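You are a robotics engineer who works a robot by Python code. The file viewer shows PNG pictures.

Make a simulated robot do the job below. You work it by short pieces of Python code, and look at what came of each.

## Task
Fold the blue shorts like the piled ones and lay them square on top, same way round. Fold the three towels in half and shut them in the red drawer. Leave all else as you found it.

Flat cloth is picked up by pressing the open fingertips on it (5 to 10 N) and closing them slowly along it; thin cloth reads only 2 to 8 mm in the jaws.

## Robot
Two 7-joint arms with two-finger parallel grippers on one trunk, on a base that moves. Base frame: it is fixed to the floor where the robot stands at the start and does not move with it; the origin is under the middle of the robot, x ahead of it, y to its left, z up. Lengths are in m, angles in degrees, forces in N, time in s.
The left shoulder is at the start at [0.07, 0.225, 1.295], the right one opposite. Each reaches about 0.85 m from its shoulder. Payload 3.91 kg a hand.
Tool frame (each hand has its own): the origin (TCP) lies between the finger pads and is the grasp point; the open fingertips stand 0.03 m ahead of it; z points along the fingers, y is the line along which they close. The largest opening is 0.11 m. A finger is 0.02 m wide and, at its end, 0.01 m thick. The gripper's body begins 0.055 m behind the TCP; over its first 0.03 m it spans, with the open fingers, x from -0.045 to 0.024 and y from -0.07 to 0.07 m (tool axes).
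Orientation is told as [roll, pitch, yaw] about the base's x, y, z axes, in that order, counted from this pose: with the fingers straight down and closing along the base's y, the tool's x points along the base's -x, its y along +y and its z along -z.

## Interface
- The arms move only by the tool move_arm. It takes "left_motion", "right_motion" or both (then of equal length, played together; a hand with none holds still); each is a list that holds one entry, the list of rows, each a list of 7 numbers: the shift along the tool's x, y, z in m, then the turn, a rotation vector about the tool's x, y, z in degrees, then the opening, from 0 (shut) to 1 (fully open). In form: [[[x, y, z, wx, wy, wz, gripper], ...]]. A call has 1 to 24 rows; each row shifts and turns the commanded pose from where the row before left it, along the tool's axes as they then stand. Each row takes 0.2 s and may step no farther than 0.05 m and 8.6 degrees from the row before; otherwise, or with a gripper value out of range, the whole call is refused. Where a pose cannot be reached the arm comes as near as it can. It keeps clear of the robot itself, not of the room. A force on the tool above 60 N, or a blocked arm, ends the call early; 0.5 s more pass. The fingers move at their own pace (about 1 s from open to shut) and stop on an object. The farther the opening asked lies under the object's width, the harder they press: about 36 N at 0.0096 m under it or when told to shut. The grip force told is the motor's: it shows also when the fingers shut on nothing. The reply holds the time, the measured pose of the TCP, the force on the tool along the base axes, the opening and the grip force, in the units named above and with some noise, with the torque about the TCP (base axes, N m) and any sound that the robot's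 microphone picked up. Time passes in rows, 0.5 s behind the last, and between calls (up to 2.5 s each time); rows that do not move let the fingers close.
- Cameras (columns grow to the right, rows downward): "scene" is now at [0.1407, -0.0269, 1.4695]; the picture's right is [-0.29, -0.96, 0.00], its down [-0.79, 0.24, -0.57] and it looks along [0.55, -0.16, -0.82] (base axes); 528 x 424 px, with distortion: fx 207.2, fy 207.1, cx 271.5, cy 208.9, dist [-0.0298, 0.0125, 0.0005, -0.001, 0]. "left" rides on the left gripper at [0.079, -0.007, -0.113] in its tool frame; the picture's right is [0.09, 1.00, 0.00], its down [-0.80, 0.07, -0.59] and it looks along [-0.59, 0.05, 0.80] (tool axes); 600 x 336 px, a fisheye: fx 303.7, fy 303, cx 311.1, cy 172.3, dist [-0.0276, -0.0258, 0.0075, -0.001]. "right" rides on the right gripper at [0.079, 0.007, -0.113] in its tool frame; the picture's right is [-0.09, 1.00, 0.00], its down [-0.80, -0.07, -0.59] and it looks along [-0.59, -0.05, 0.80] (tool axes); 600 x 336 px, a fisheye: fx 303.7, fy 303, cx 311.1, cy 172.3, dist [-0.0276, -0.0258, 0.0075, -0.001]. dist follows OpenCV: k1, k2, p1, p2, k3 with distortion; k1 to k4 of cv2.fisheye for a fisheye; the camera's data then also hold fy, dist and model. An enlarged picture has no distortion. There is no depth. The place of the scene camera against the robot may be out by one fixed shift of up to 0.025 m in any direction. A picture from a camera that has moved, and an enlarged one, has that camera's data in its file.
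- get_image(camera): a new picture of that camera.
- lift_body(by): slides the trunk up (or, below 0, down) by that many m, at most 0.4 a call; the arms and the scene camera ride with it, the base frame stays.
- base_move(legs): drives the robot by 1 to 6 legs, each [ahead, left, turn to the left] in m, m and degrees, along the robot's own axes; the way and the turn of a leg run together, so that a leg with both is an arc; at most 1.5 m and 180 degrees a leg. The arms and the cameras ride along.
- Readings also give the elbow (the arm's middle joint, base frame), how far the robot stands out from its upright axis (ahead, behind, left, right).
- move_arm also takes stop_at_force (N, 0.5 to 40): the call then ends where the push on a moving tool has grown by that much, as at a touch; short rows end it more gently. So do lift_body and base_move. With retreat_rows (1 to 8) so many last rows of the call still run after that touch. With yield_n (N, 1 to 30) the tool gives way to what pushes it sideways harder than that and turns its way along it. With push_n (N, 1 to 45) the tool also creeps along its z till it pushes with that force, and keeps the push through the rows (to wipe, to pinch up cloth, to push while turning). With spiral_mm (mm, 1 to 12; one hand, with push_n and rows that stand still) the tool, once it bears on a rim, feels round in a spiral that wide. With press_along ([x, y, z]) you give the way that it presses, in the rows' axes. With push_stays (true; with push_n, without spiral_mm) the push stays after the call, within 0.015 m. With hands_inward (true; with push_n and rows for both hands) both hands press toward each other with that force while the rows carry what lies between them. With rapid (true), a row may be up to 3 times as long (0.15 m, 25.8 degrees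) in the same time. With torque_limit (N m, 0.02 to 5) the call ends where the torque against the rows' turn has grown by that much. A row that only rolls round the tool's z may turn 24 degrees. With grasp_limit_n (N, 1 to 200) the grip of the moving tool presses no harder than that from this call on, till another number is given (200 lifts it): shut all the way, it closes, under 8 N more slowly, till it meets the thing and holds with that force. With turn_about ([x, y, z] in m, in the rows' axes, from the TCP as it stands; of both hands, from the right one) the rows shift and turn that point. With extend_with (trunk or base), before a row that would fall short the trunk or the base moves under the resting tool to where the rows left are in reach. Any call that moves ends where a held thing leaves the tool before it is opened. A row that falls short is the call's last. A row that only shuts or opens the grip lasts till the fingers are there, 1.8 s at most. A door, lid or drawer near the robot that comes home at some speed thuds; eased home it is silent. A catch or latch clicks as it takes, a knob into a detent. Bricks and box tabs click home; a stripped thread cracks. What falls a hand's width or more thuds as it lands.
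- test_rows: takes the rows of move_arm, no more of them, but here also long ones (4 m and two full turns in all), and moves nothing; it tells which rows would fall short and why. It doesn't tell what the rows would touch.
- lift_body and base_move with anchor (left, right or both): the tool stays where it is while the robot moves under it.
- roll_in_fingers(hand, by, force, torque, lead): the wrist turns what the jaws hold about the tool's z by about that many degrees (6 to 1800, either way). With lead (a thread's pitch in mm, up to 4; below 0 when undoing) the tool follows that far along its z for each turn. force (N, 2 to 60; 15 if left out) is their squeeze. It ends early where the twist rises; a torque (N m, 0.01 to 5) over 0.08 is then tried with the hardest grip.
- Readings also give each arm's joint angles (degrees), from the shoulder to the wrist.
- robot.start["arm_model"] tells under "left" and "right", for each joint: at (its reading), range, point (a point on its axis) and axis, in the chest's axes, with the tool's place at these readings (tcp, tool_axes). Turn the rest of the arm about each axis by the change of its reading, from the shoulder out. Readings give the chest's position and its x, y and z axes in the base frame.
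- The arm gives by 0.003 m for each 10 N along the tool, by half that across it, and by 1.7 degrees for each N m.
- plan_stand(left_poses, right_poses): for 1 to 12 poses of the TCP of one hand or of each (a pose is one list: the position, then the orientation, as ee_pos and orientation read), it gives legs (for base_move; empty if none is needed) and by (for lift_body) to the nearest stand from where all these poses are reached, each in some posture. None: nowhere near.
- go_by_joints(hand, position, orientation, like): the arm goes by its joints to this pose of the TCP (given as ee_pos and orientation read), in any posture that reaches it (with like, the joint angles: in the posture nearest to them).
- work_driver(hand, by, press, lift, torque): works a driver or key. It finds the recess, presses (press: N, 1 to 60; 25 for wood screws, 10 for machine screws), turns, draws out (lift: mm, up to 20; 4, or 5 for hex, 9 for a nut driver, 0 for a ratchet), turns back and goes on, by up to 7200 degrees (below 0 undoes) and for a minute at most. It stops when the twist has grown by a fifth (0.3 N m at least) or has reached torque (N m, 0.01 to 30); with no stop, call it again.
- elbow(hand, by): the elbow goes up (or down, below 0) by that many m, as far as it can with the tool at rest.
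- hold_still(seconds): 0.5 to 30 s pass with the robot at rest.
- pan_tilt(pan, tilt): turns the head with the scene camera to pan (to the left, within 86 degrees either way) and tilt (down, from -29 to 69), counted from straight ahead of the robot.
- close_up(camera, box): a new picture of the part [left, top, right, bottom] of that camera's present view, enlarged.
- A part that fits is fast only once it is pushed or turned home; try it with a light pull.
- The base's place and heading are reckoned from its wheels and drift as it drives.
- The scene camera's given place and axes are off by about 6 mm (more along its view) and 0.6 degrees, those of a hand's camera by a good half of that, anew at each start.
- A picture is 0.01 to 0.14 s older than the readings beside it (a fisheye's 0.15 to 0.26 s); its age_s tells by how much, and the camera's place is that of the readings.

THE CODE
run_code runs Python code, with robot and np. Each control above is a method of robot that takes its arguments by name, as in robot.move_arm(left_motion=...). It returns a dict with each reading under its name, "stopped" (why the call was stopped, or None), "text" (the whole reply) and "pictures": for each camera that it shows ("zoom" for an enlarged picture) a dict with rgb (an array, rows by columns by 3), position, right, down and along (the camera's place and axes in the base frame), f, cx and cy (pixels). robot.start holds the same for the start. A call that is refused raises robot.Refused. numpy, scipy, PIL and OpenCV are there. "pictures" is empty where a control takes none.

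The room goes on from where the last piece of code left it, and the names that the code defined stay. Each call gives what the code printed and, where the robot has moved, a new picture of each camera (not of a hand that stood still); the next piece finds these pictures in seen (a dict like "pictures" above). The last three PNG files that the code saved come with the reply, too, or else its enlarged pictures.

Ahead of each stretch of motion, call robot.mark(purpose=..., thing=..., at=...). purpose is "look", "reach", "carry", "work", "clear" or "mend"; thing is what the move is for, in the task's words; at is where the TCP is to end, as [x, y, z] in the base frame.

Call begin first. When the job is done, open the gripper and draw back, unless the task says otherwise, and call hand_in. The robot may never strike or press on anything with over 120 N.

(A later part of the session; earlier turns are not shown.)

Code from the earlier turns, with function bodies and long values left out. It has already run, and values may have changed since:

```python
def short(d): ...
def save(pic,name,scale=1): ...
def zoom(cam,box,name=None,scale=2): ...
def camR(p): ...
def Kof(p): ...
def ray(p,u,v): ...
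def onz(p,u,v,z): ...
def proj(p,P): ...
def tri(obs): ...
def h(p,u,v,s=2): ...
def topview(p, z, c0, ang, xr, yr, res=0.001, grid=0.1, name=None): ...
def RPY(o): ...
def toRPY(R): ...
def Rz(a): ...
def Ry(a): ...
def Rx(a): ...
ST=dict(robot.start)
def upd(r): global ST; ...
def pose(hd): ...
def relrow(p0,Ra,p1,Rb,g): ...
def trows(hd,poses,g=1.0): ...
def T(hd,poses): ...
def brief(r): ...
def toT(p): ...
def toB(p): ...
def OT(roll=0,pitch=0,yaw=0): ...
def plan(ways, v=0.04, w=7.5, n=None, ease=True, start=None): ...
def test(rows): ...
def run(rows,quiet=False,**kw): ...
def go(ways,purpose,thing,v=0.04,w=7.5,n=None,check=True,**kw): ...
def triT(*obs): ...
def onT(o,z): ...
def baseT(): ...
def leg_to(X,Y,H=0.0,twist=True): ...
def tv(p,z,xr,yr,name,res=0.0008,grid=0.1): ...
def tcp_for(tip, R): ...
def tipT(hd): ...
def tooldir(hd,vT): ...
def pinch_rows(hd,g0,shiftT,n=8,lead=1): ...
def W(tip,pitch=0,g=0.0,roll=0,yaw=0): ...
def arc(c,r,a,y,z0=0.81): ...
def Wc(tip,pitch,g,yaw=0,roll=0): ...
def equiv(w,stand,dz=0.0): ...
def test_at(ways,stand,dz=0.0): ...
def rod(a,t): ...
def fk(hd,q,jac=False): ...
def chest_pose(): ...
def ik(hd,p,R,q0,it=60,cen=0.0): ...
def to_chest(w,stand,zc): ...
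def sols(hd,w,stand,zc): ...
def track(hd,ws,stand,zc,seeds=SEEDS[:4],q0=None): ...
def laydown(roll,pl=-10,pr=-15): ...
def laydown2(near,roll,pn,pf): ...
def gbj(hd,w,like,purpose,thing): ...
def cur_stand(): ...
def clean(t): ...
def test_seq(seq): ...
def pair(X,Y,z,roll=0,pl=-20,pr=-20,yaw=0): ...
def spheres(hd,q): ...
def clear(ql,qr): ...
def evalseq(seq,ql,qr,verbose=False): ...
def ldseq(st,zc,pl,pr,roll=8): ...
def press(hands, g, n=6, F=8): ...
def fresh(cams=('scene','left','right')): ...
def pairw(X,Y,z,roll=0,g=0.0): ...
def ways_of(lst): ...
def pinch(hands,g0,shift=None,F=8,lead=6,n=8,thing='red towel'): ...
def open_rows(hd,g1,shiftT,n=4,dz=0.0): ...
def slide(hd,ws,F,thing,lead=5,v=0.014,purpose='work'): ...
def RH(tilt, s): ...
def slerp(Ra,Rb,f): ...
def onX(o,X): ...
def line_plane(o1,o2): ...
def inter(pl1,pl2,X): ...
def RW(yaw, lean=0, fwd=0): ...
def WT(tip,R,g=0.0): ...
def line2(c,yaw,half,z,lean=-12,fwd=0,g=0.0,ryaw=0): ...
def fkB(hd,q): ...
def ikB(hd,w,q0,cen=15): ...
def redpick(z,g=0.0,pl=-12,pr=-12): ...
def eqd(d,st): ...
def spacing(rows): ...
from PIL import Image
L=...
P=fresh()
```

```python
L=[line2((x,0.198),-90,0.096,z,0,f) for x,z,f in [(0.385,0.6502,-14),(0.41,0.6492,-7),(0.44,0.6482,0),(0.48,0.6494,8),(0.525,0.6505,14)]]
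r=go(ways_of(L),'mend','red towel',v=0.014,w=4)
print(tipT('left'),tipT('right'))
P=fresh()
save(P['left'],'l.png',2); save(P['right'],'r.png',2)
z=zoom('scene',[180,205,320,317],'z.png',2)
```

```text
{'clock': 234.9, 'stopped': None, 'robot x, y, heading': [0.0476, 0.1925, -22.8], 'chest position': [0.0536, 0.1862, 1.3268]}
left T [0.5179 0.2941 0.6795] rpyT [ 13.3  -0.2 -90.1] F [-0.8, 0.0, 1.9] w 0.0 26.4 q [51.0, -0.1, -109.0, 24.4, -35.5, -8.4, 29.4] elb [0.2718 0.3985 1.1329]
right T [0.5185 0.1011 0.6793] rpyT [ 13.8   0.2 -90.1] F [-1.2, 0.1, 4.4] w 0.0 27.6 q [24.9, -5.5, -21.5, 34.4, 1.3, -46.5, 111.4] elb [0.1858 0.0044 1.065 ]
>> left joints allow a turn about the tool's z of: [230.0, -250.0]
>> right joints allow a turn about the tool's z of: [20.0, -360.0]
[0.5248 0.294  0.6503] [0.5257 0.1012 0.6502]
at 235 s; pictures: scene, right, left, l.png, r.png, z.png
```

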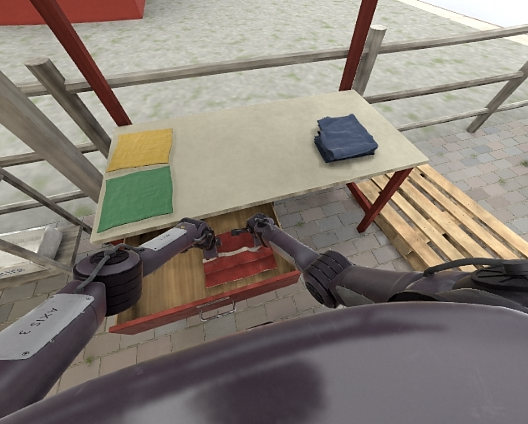

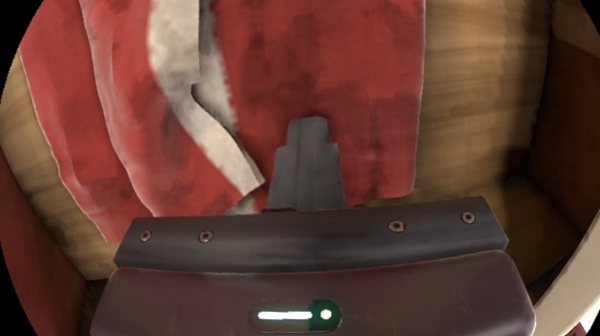

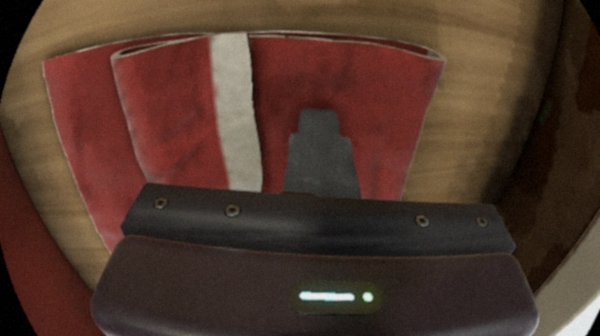

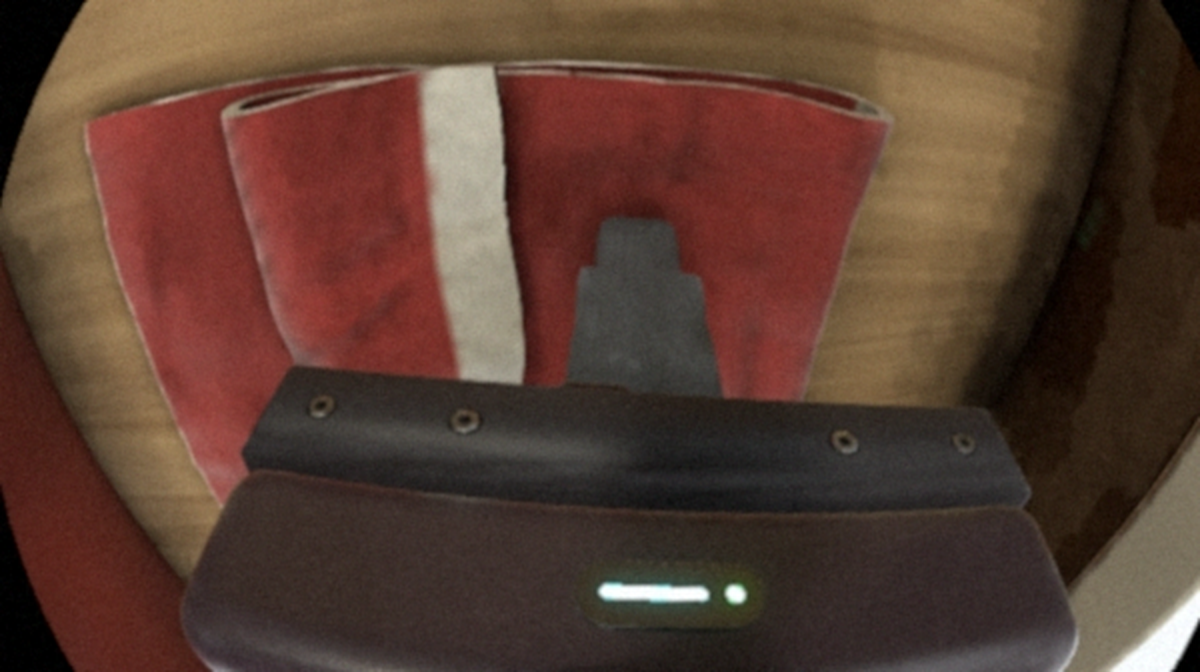

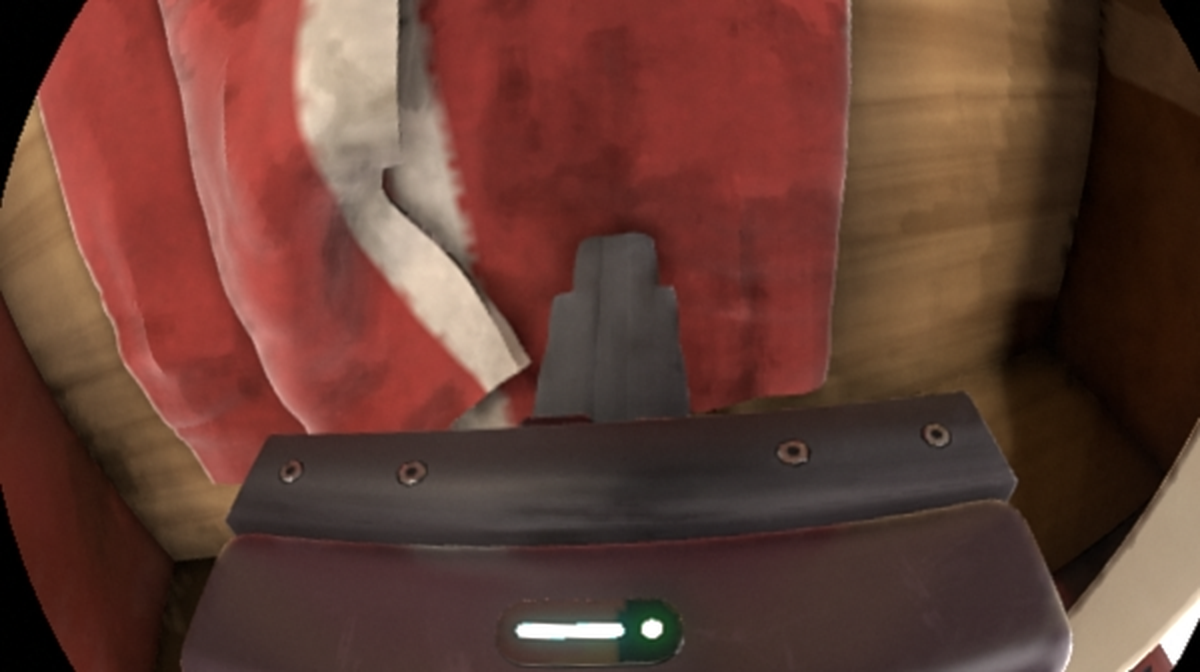

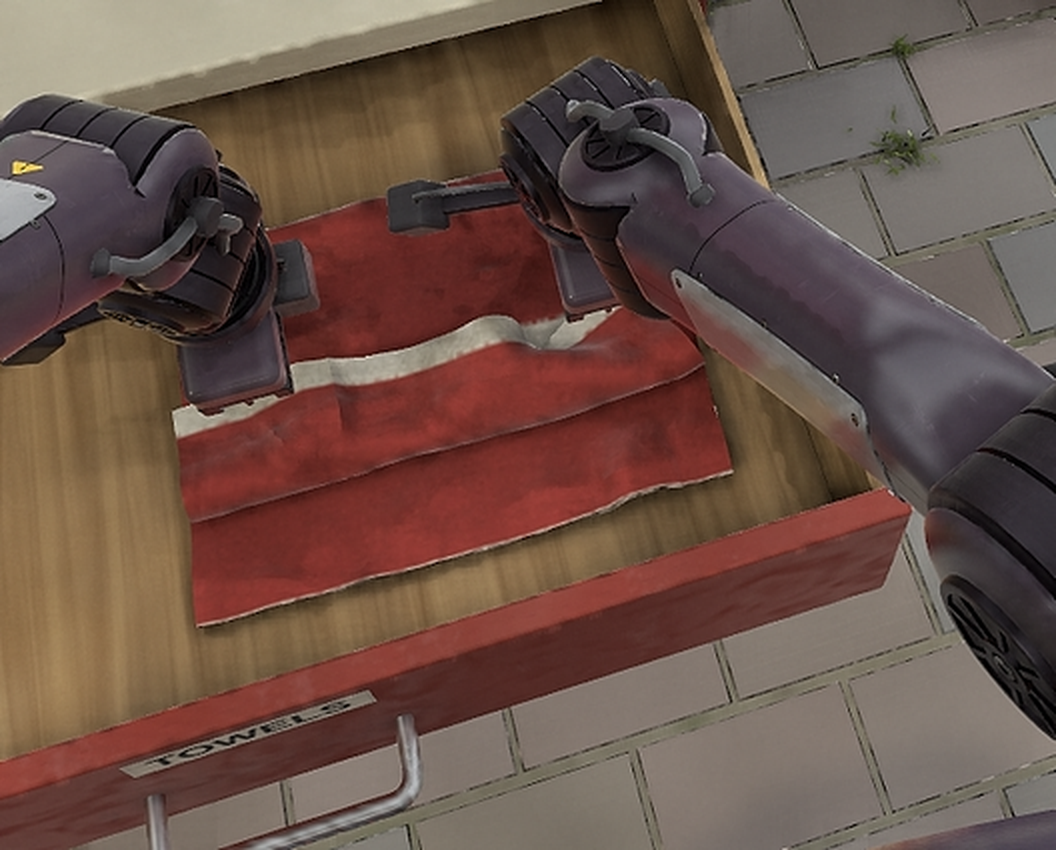

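```python
zs=z
zr=zoom('right',[100,0,340,220],'zr.png',2)
zl=zoom('left',[100,10,340,200],'zl.png',2)
print(zr['rgb'].shape,zl['rgb'].shape,zs['rgb'].shape)
print('arch',triT(h(zs,500,317,2),h(P['right'],384,172,2)))
for u,v in [(176,408),(300,364),(400,350),(450,335),(490,316),(545,345)]:
    print(u,v,onT(h(zs,u,v,2),0.652),onT(h(zs,u,v,2),0.67))
for u,v in [(398,0),(399,100),(398,165),(384,180),(440,250),(528,362)]:
    print('R',u,v,onT(h(P['right'],u,v,2),0.652),onT(h(P['right'],u,v,2),0.67))
for u,v in [(496,67),(508,200),(524,380),(222,112),(88,124),(892,120)]:
    print('L',u,v,onT(h(P['left'],u,v,2),0.652))
```

```text
(600, 600, 3) (600, 600, 3) (425, 528, 3)
arch (array([0.4831, 0.1622, 0.7184]), array([0.003, 0.003]))
176 408 [0.5108 0.3544 0.652 ] [0.5024 0.3504 0.67  ]
300 364 [0.5172 0.2826 0.652 ] [0.5087 0.2801 0.67  ]
400 350 [0.5093 0.2253 0.652 ] [0.5009 0.2241 0.67  ]
450 335 [0.5102 0.1954 0.652 ] [0.5018 0.1948 0.67  ]
490 316 [0.5153 0.1703 0.652 ] [0.5068 0.1702 0.67  ]
545 345 [0.4882 0.1434 0.652 ] [0.4802 0.1439 0.67  ]
R 398 0 [0.4824 0.1805 0.652 ] [0.4844 0.1803 0.67  ]
R 399 100 [0.4785 0.1571 0.652 ] [0.4811 0.16   0.67  ]
R 398 165 [0.4749 0.1417 0.652 ] [0.478  0.1466 0.67  ]
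R 384 180 [0.4708 0.1389 0.652 ] [0.4743 0.1442 0.67  ]
R 440 250 [0.4799 0.1176 0.652 ] [0.4823 0.1256 0.67  ]
R 528 362 [0.4955 0.0781 0.652 ] [0.4958 0.0913 0.67  ]
L 496 67 [0.491  0.3479 0.652 ]
L 508 200 [0.4943 0.3148 0.652 ]
L 524 380 [0.4981 0.258  0.652 ]
L 222 112 [0.425  0.3442 0.652 ]
L 88 124 [0.3813 0.3502 0.652 ]
L 892 120 [0.5987 0.3418 0.652 ]
at 235 s; pictures: zr.png, zl.png
```

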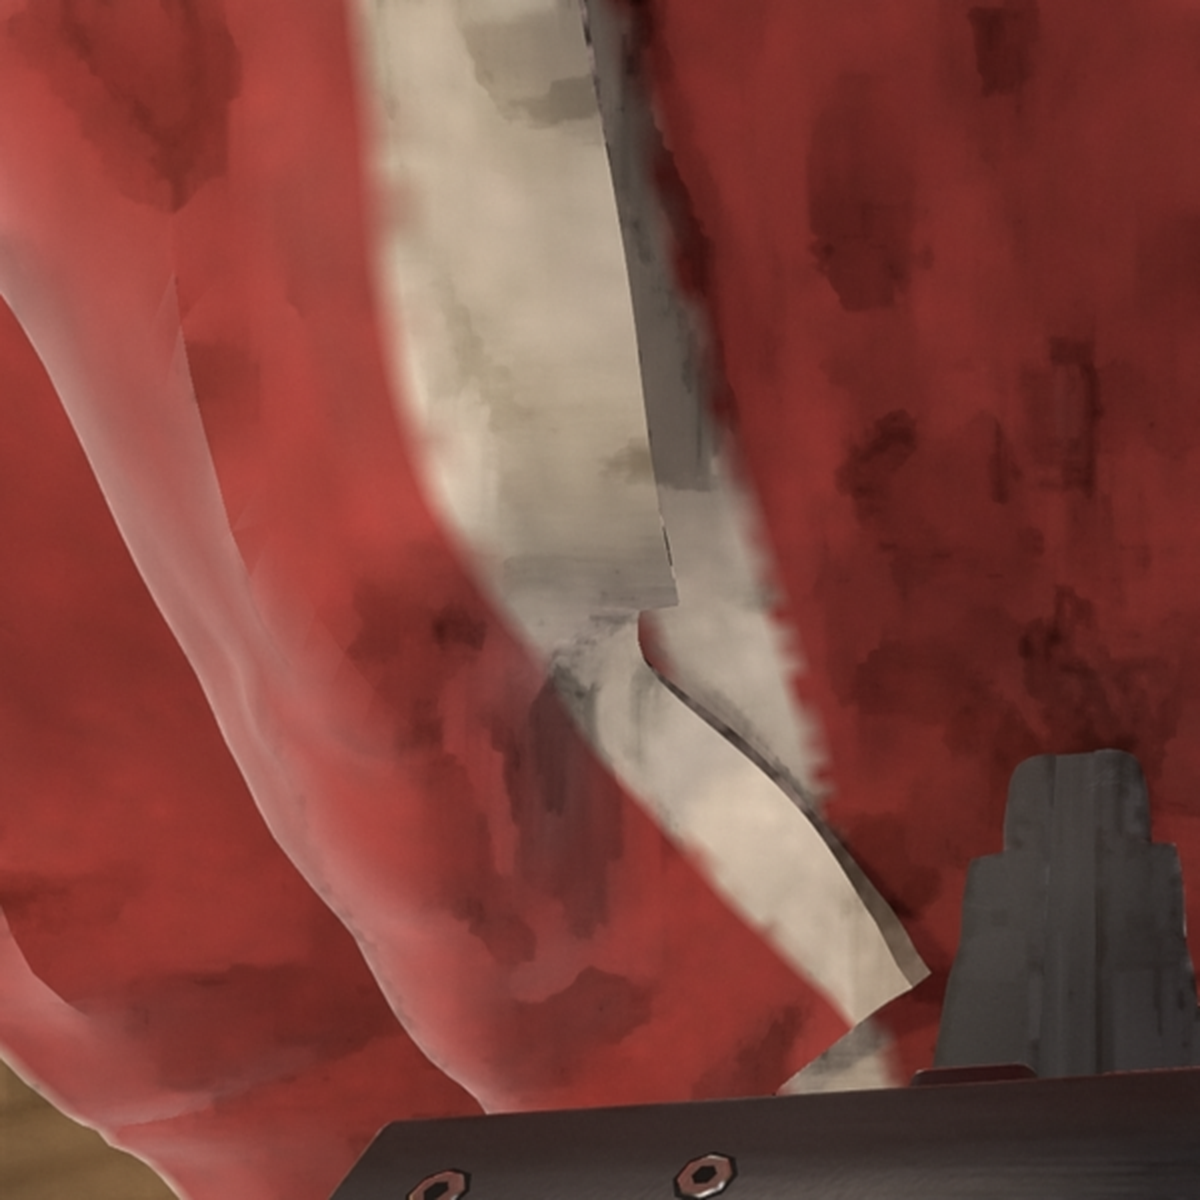

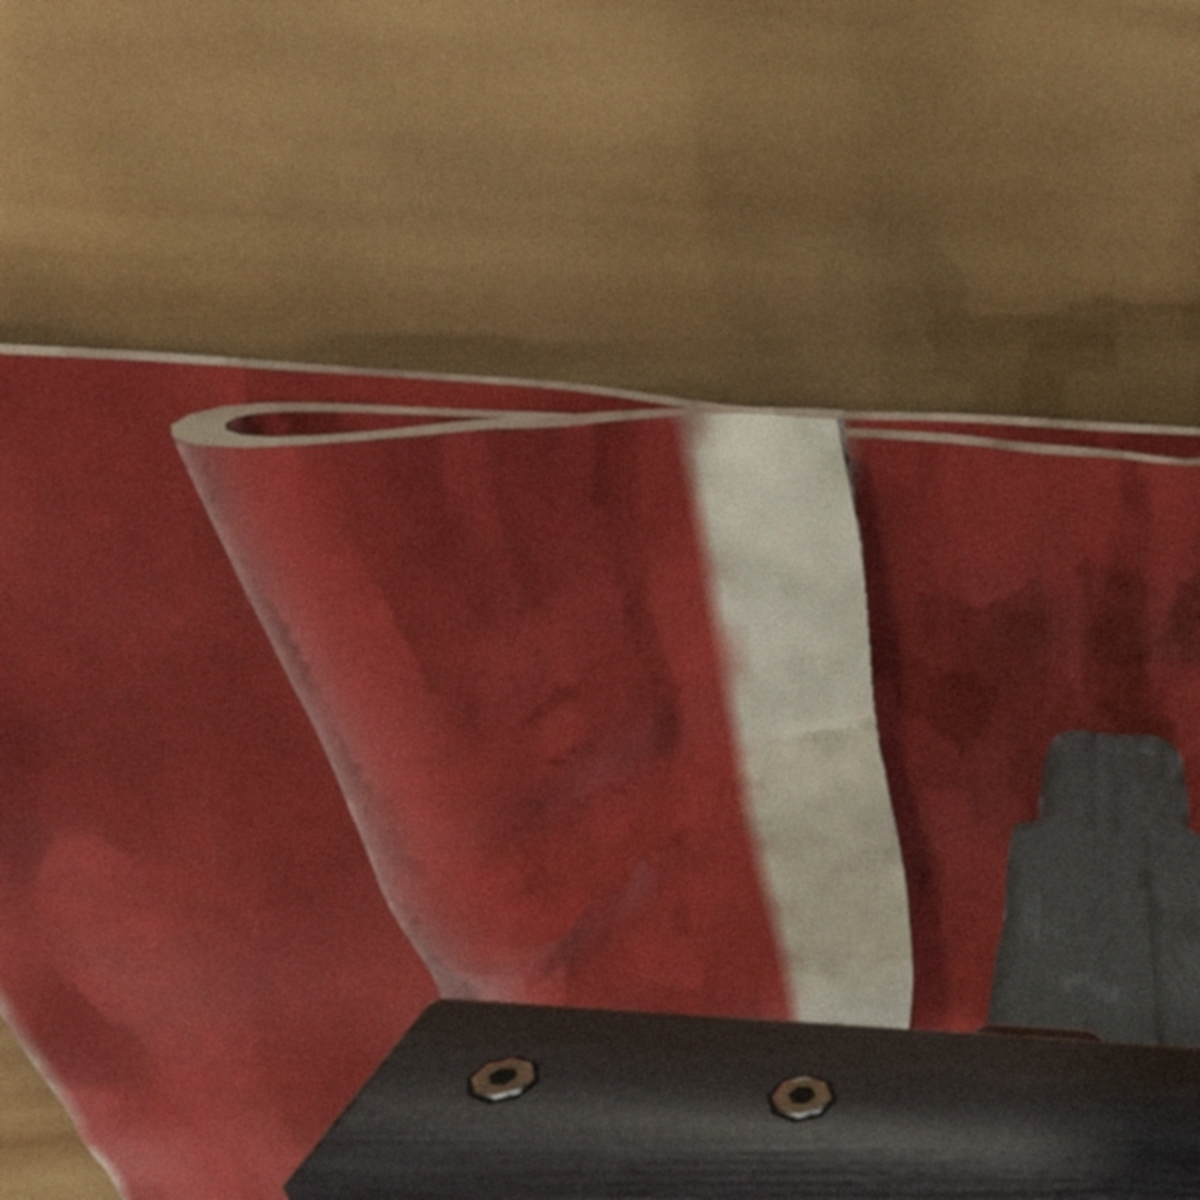

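```python
Lh=lambda lean,z: WT([0.5248,0.294,z],RW(-90,lean,13.5),0)
seq=[{'left':Lh(-6,0.6508),'right':WT([0.527,0.108,0.660],RW(-90,0,14),0)},
     {'left':Lh(-20,0.6526),'right':WT([0.520,0.160,0.661],RW(-90,0,13),0)},
     {'left':Lh(-20,0.6526),'right':WT([0.485,0.168,0.659],RW(-90,0,8),0)},
     {'left':Lh(-20,0.6526),'right':WT([0.44,0.18,0.6585],RW(-90,0,-2),0)},
     {'left':Lh(-20,0.6526),'right':WT([0.405,0.19,0.660],RW(-90,0,-10),0)},
     {'left':Lh(-20,0.6526),'right':WT([0.378,0.195,0.660],RW(-90,0,-15),0)}]
rows=plan(ways_of(seq),0.016,5); print(len(rows['left']),test(rows))
```

```text
15 every row is in reach
at 235 s; pictures: scene
```

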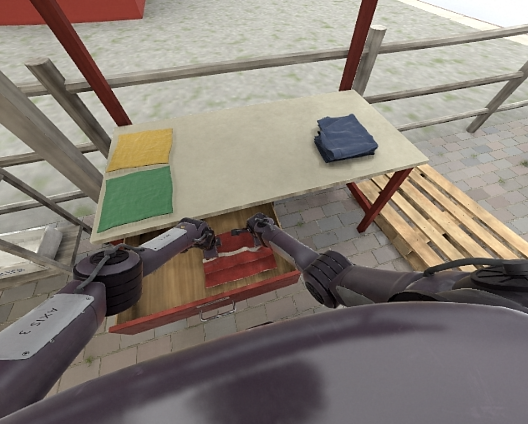

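```python
r=go(ways_of(seq),'mend','red towel',v=0.015,w=5)
print(tipT('left'),tipT('right'))
P=fresh()
save(P['left'],'l.png',2); save(P['right'],'r.png',2)
z=zoom('scene',[180,205,320,317],'z.png',2)
```

```text
{'clock': 239.2, 'stopped': None, 'robot x, y, heading': [0.0475, 0.1925, -22.8], 'chest position': [0.0548, 0.1867, 1.3267]}
left T [0.5179 0.3047 0.6801] rpyT [ 14.7 -19.3 -95. ] F [-2.1, 1.0, 1.8] w 0.0 27.2 q [50.5, 11.8, -108.7, 33.3, -22.3, 9.7, 26.2] elb [0.2674 0.4606 1.133 ]
right T [0.3856 0.1967 0.6881] rpyT [-15.   -0.3 -90.1] F [2.1, -1.6, 1.7] w 0.0 27.3 q [30.9, -10.6, -31.7, 25.0, -38.1, -64.7, 155.4] elb [0.2084 0.0333 1.084 ]
>> left joints allow a turn about the tool's z of: [230.0, -270.0]
>> right joints allow a turn about the tool's z of: [0.0, -60.0]
[0.5251 0.3001 0.6507] [0.3778 0.1966 0.6591]
at 239 s; pictures: scene, right, left, l.png, r.png, z.png
```

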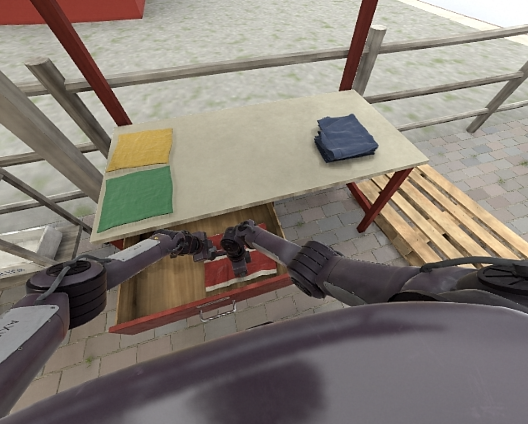

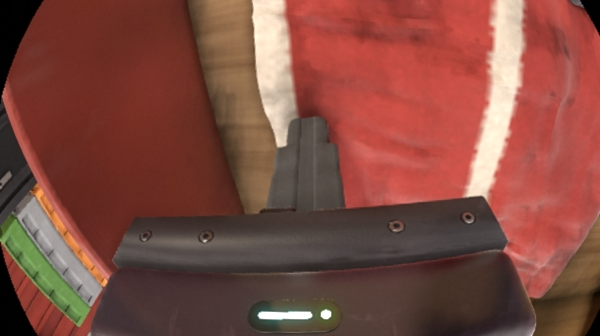

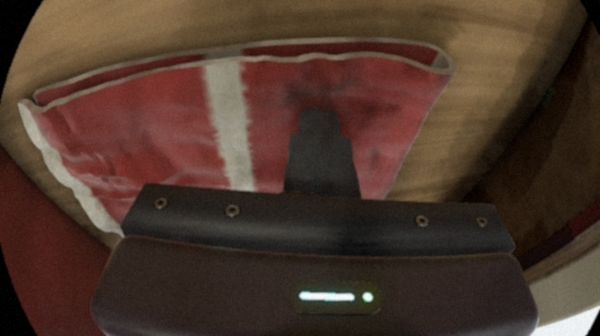

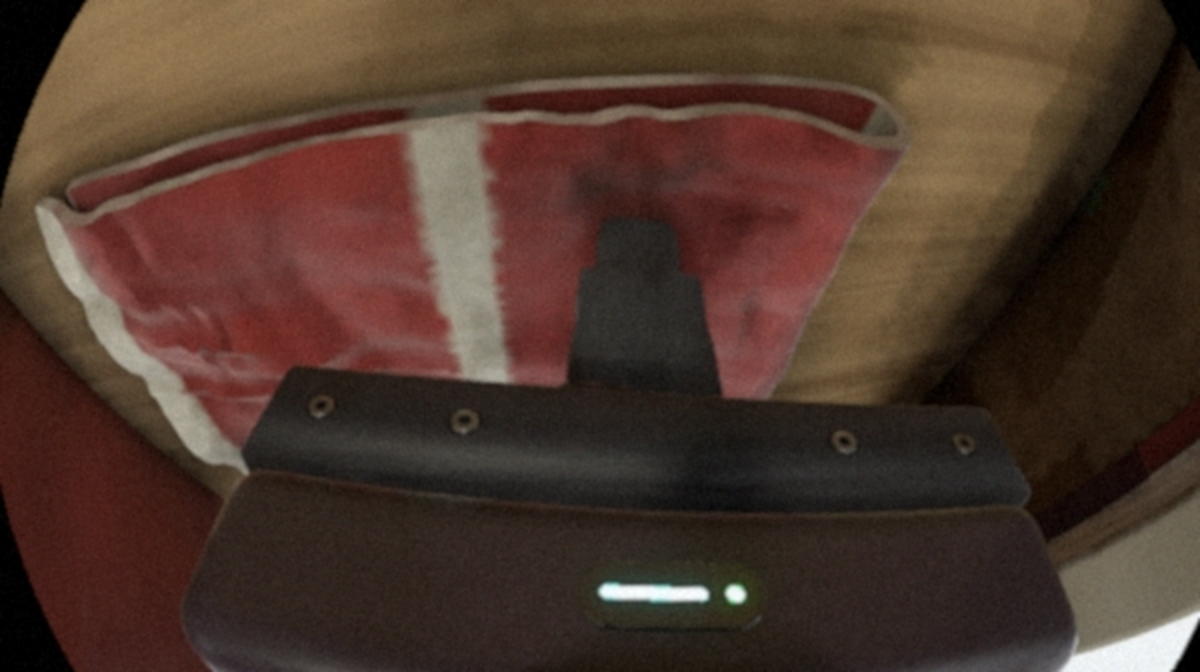

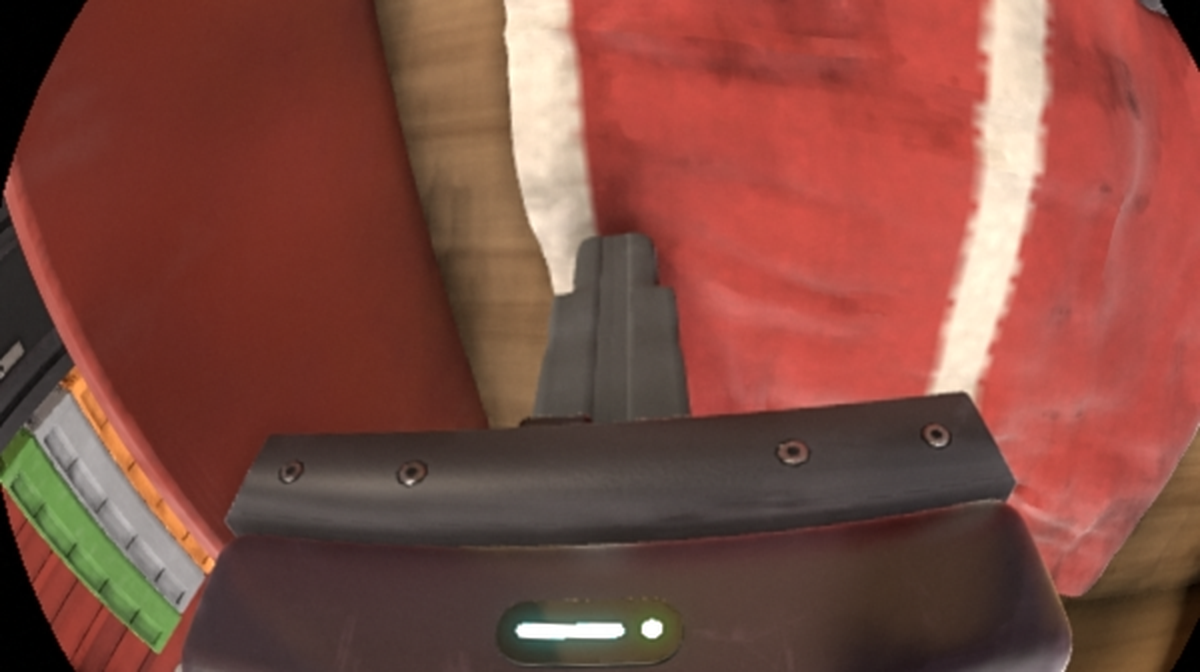

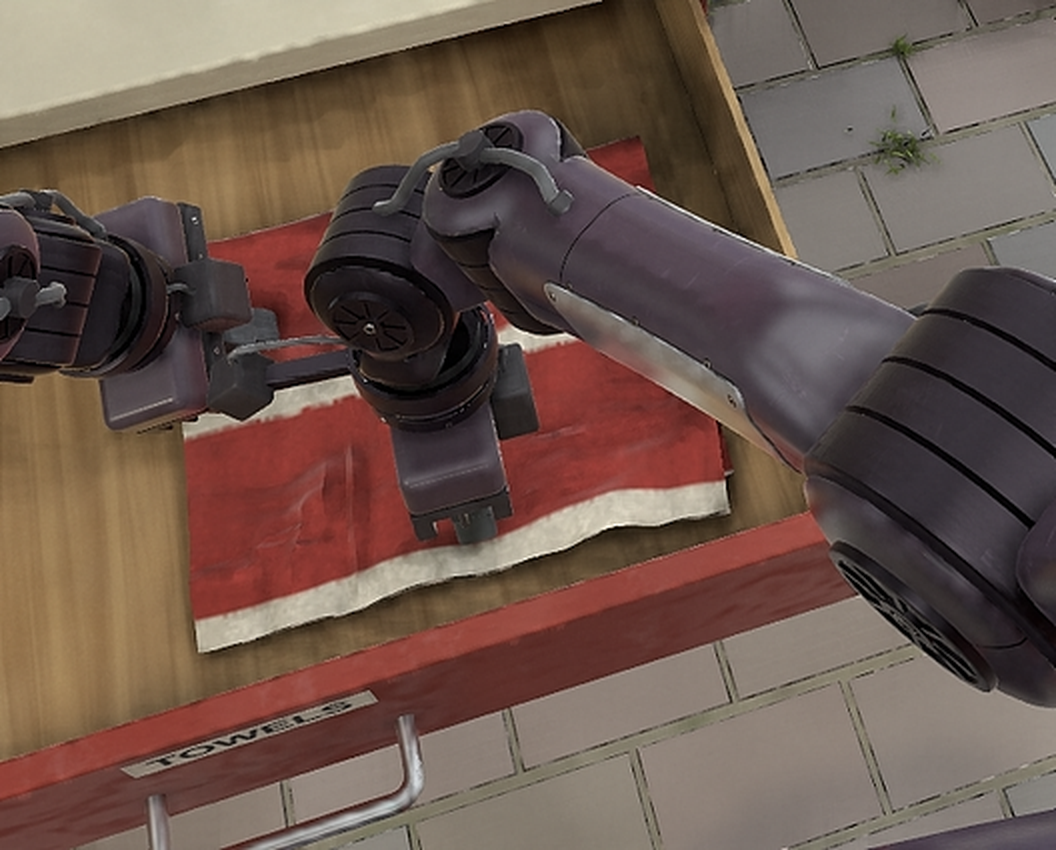

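```python
S=P['scene']
for u,v in [(2,72),(2,122),(50,142),(100,185)]:
    print(u,v,[onT((S,u,v),z) for z in (0.0,0.8,1.1)])
print(toT(S['position']))
zg=zoom('scene',[85,115,200,240],'zg.png',2); print(zg['rgb'].shape)
tv(S,0.803,(0.55,1.4),(0.3,0.85),'tv.png')
def st2(c,half,z,f=0): return line2(c,-90,half,z,0,f)
s0=cur_stand(); zc=ST['chest position'][2]
sg=(0.24,0.555,0); sd=(-0.03,0.46,0)
seq=[(st2((0.55,0.196),0.11,0.86),s0,zc),(st2((0.82,0.555),0.11,0.804),sg,zc),(st2((0.82,0.555),0.11,0.88),sg,zc),(st2((0.80,0.555),0.11,0.955),sg,zc),
     (st2((0.53,0.46),0.11,0.955),sd,zc),(st2((0.44,0.46),0.11,0.90),sd,zc),(st2((0.38,0.46),0.11,0.84),sd,zc),(st2((0.365,0.46),0.11,0.78),sd,zc),(st2((0.45,0.46),0.11,0.735,8),sd,zc),(st2((0.556,0.46),0.11,0.655,20),sd,zc)]
print(test_seq(seq))
```

```text
2 72 [array([4.9656, 3.3003, 0.    ]), array([2.3809, 1.6312, 0.8   ]), array([1.4116, 1.0053, 1.1   ])]
2 122 [array([3.343 , 2.7258, 0.    ]), array([1.6229, 1.3628, 0.8   ]), array([0.9778, 0.8517, 1.1   ])]
50 142 [array([2.7396, 2.0509, 0.    ]), array([1.341 , 1.0476, 0.8   ]), array([0.8165, 0.6713, 1.1   ])]
100 185 [array([1.8534, 1.3818, 0.    ]), array([0.9269, 0.735 , 0.8   ]), array([0.5795, 0.4924, 1.1   ])]
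[0.1147 0.1679 1.5014]
(425, 528, 3)
right hand would fall short: row 4 (row 4: the arm would meet the robot's body; short by 0.043 m and 0.0 degrees; another posture of the arm reaches the last pose)
at 239 s; pictures: scene, zg.png, tv.png
```

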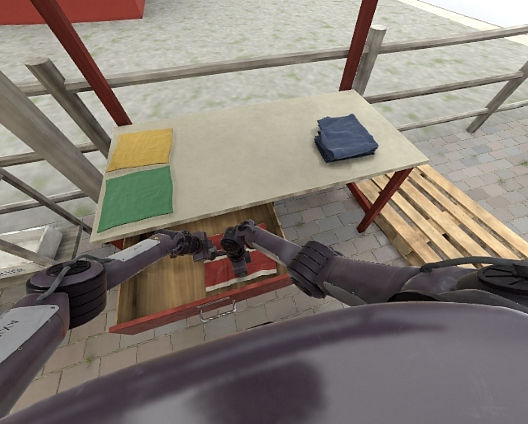

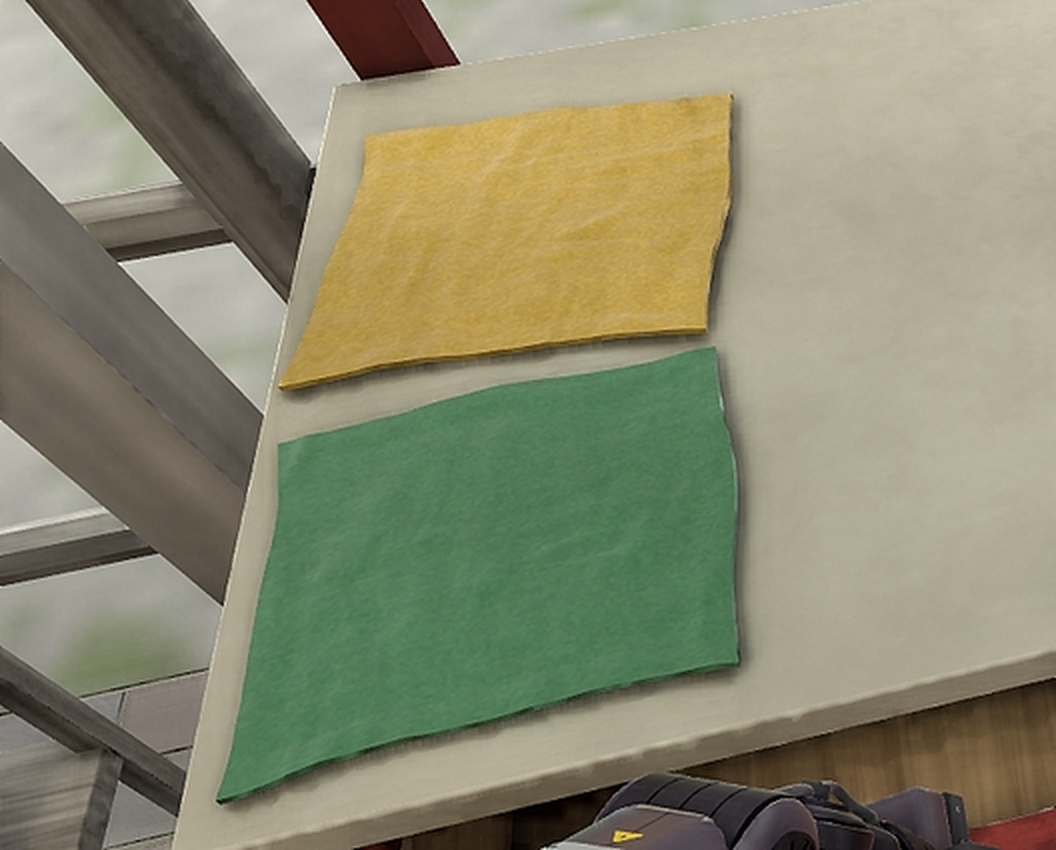

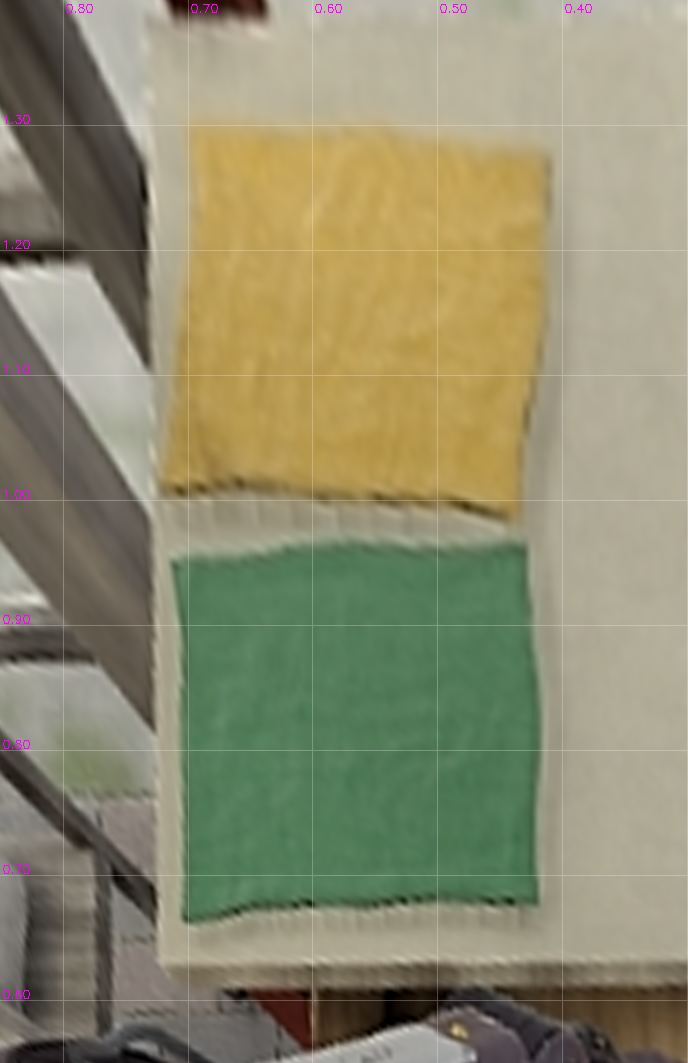

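```python
S0=robot.start['pictures']['scene']
save(S0,'s0.png',2)
print(toT(S0['position']))
seq=[(st2((0.55,0.196),0.11,0.86),s0,zc),(st2((0.81,0.555),0.11,0.804),sg,zc),(st2((0.81,0.555),0.11,0.845),sg,zc),
     (st2((0.54,0.46),0.11,0.955),sd,zc+0.11),(st2((0.44,0.46),0.11,0.92),sd,zc+0.11),(st2((0.38,0.46),0.11,0.87),sd,zc+0.11),(st2((0.365,0.46),0.11,0.78),sd,zc),(st2((0.45,0.46),0.11,0.735,8),sd,zc),(st2((0.556,0.46),0.11,0.655,20),sd,zc)]
print(test_seq(seq))
```

```text
[0.1401 0.0297 1.4695]
every row is in reach
at 239 s; pictures: scene, s0.png
```

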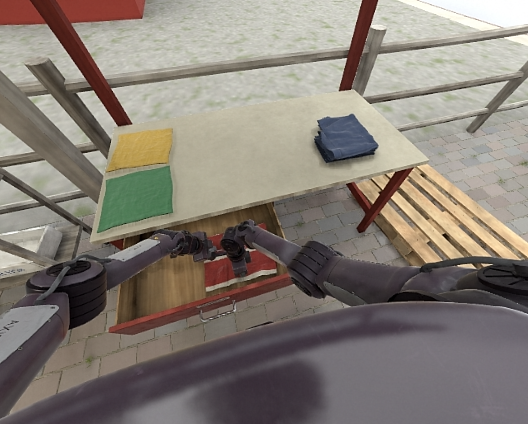

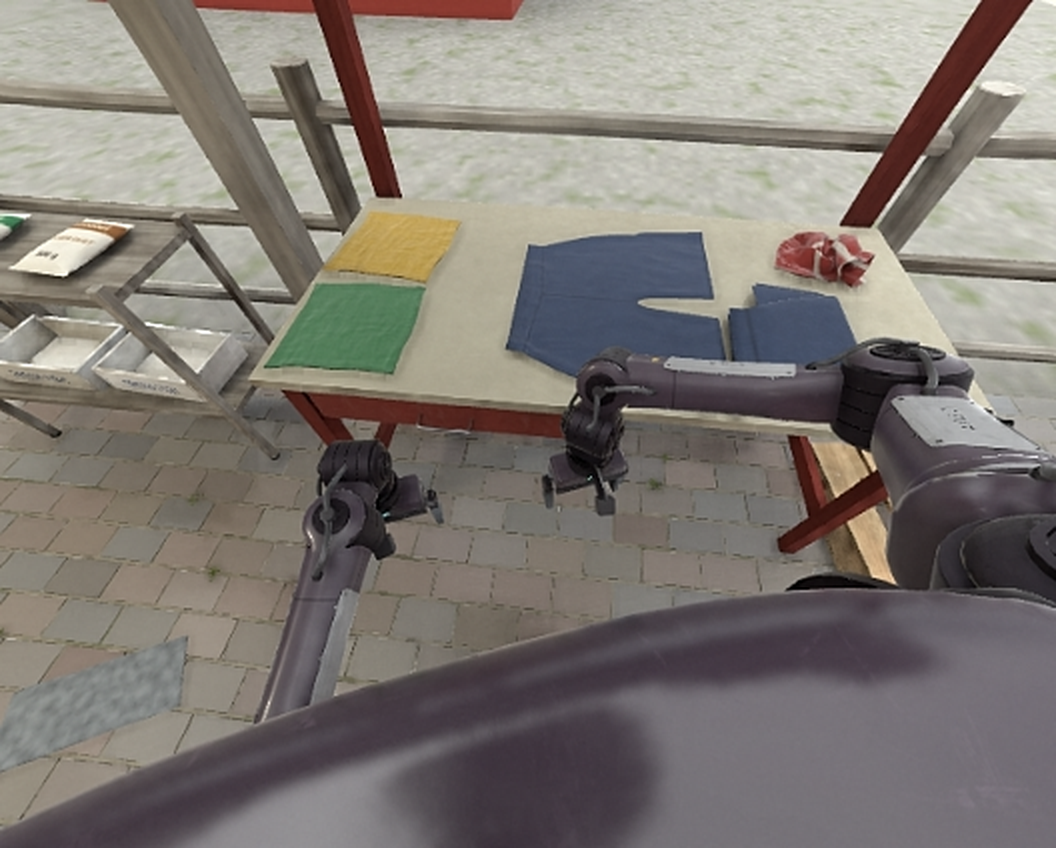

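```python
seq=[{'left':WT([0.524,0.300,0.675],RW(-90,-17,13),0),'right':WT([0.382,0.195,0.685],RW(-90,0,-13),0)},
     {'left':WT([0.52,0.303,0.77],RW(-90,-5,6),0.2),'right':WT([0.45,0.13,0.78],RW(-90,0,-3),0.2)},
     line2((0.545,0.196),-90,0.108,0.865,0,0,0.42)]
r=go(ways_of(seq),'clear','red towel',v=0.04,w=6)
if r is not None and not r['stopped']:
    P=fresh(); zr_=zoom('scene',[180,205,320,317],'z.png',2)
```

```text
{'clock': 242.9, 'stopped': None, 'robot x, y, heading': [0.0476, 0.1925, -22.8], 'chest position': [0.0556, 0.1856, 1.327]}
left T [0.5441 0.3035 0.8937] rpyT [  0.1  -0.2 -90.1] F [-0.3, 2.7, 0.0] w 0.047 0.0 q [78.0, 14.2, -104.0, 56.1, -69.2, -0.6, 43.0] elb [0.3305 0.473  1.261 ]
right T [0.5456 0.0862 0.8947] rpyT [  0.    0.2 -89.8] F [1.8, 0.3, 0.6] w 0.047 0.2 q [29.0, -6.3, -3.0, 65.3, -41.3, -95.9, 136.9] elb [0.2054 0.0017 1.076 ]
>> left joints allow a turn about the tool's z of: [240.0, -150.0]
>> right joints allow a turn about the tool's z of: [130.0, -350.0]
at 243 s; pictures: scene, right, left, z.png
```

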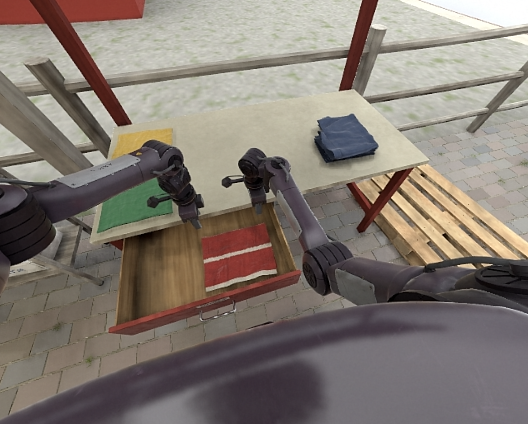

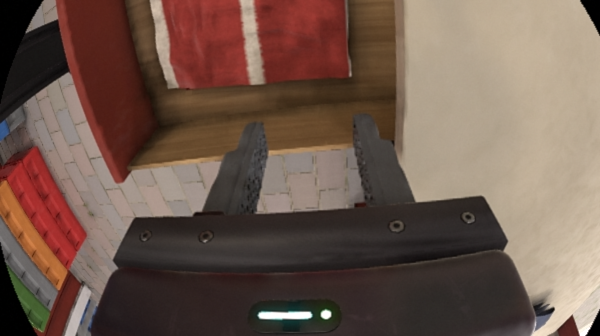

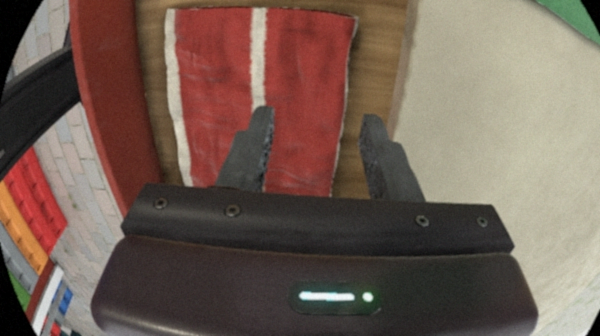

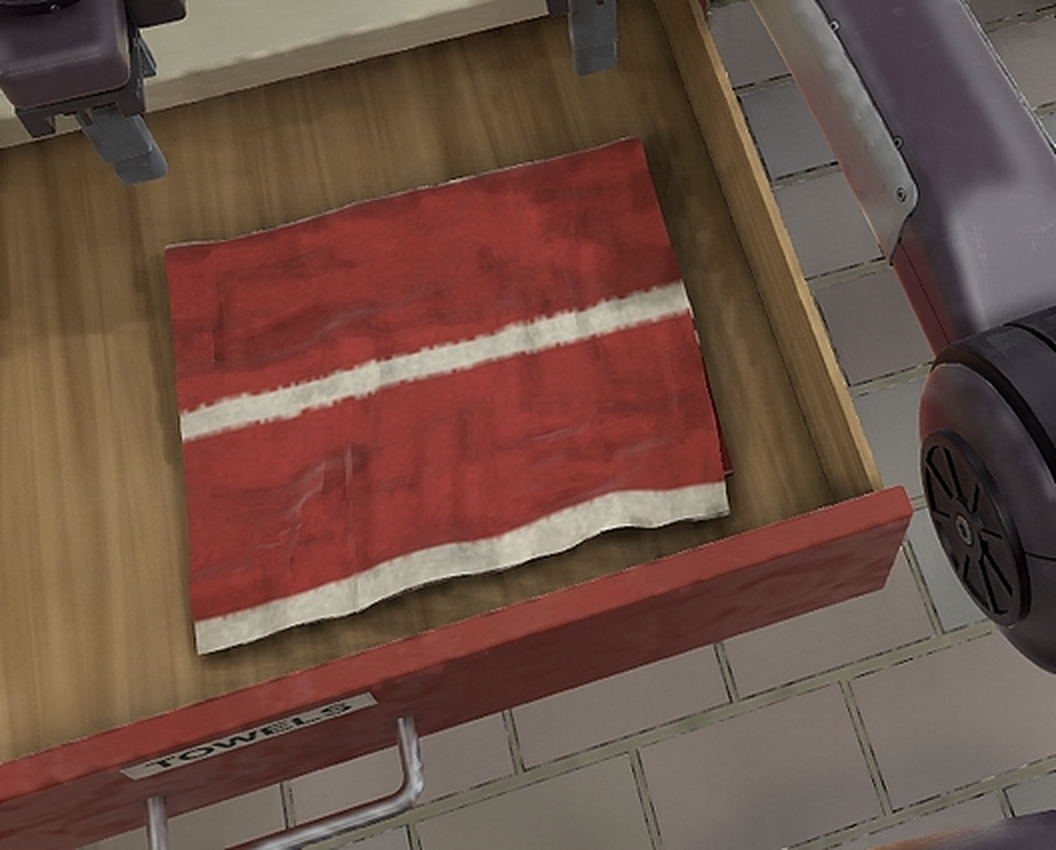

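```python
robot.mark(purpose='reach',thing='green towel',at=[float(x) for x in toB([0.80,0.557,0.895])])
r=upd(robot.base_move(legs=[leg_to(0.225,0.558,0)])); brief(r); print(cur_stand())
P=fresh()
tv(P['left'],0.803,(0.6,1.05),(0.35,0.8),'tl.png',res=0.0005,grid=0.05)
tv(P['right'],0.803,(0.6,1.05),(0.35,0.8),'tr.png',res=0.0005,grid=0.05)
tv(P['scene'],0.803,(0.6,1.35),(0.3,0.8),'ts.png',res=0.0007,grid=0.05)
```

```text
{'clock': 246.2, 'stopped': None, 'robot x, y, heading': [0.4351, 0.4327, -22.8], 'chest position': [0.4424, 0.4293, 1.327]}
left T [0.8062 0.6769 0.8938] rpyT [  0.1  -0.2 -90.2] F [-0.9, 2.5, 0.0] w 0.047 0.2 q [78.1, 14.3, -103.9, 56.2, -69.2, -0.6, 43.1] elb [0.5931 0.847  1.261 ]
right T [0.807  0.4597 0.8949] rpyT [  0.    0.1 -89.9] F [-0.1, -0.7, 0.3] w 0.047 0.1 q [28.9, -6.3, -3.0, 65.5, -41.3, -96.0, 136.9] elb [0.4667 0.3762 1.076 ]
(np.float64(0.23342466299833167), np.float64(0.5674982173576542), 0.0)
at 246 s; pictures: scene, right, left, tl.png, tr.png, ts.png
```

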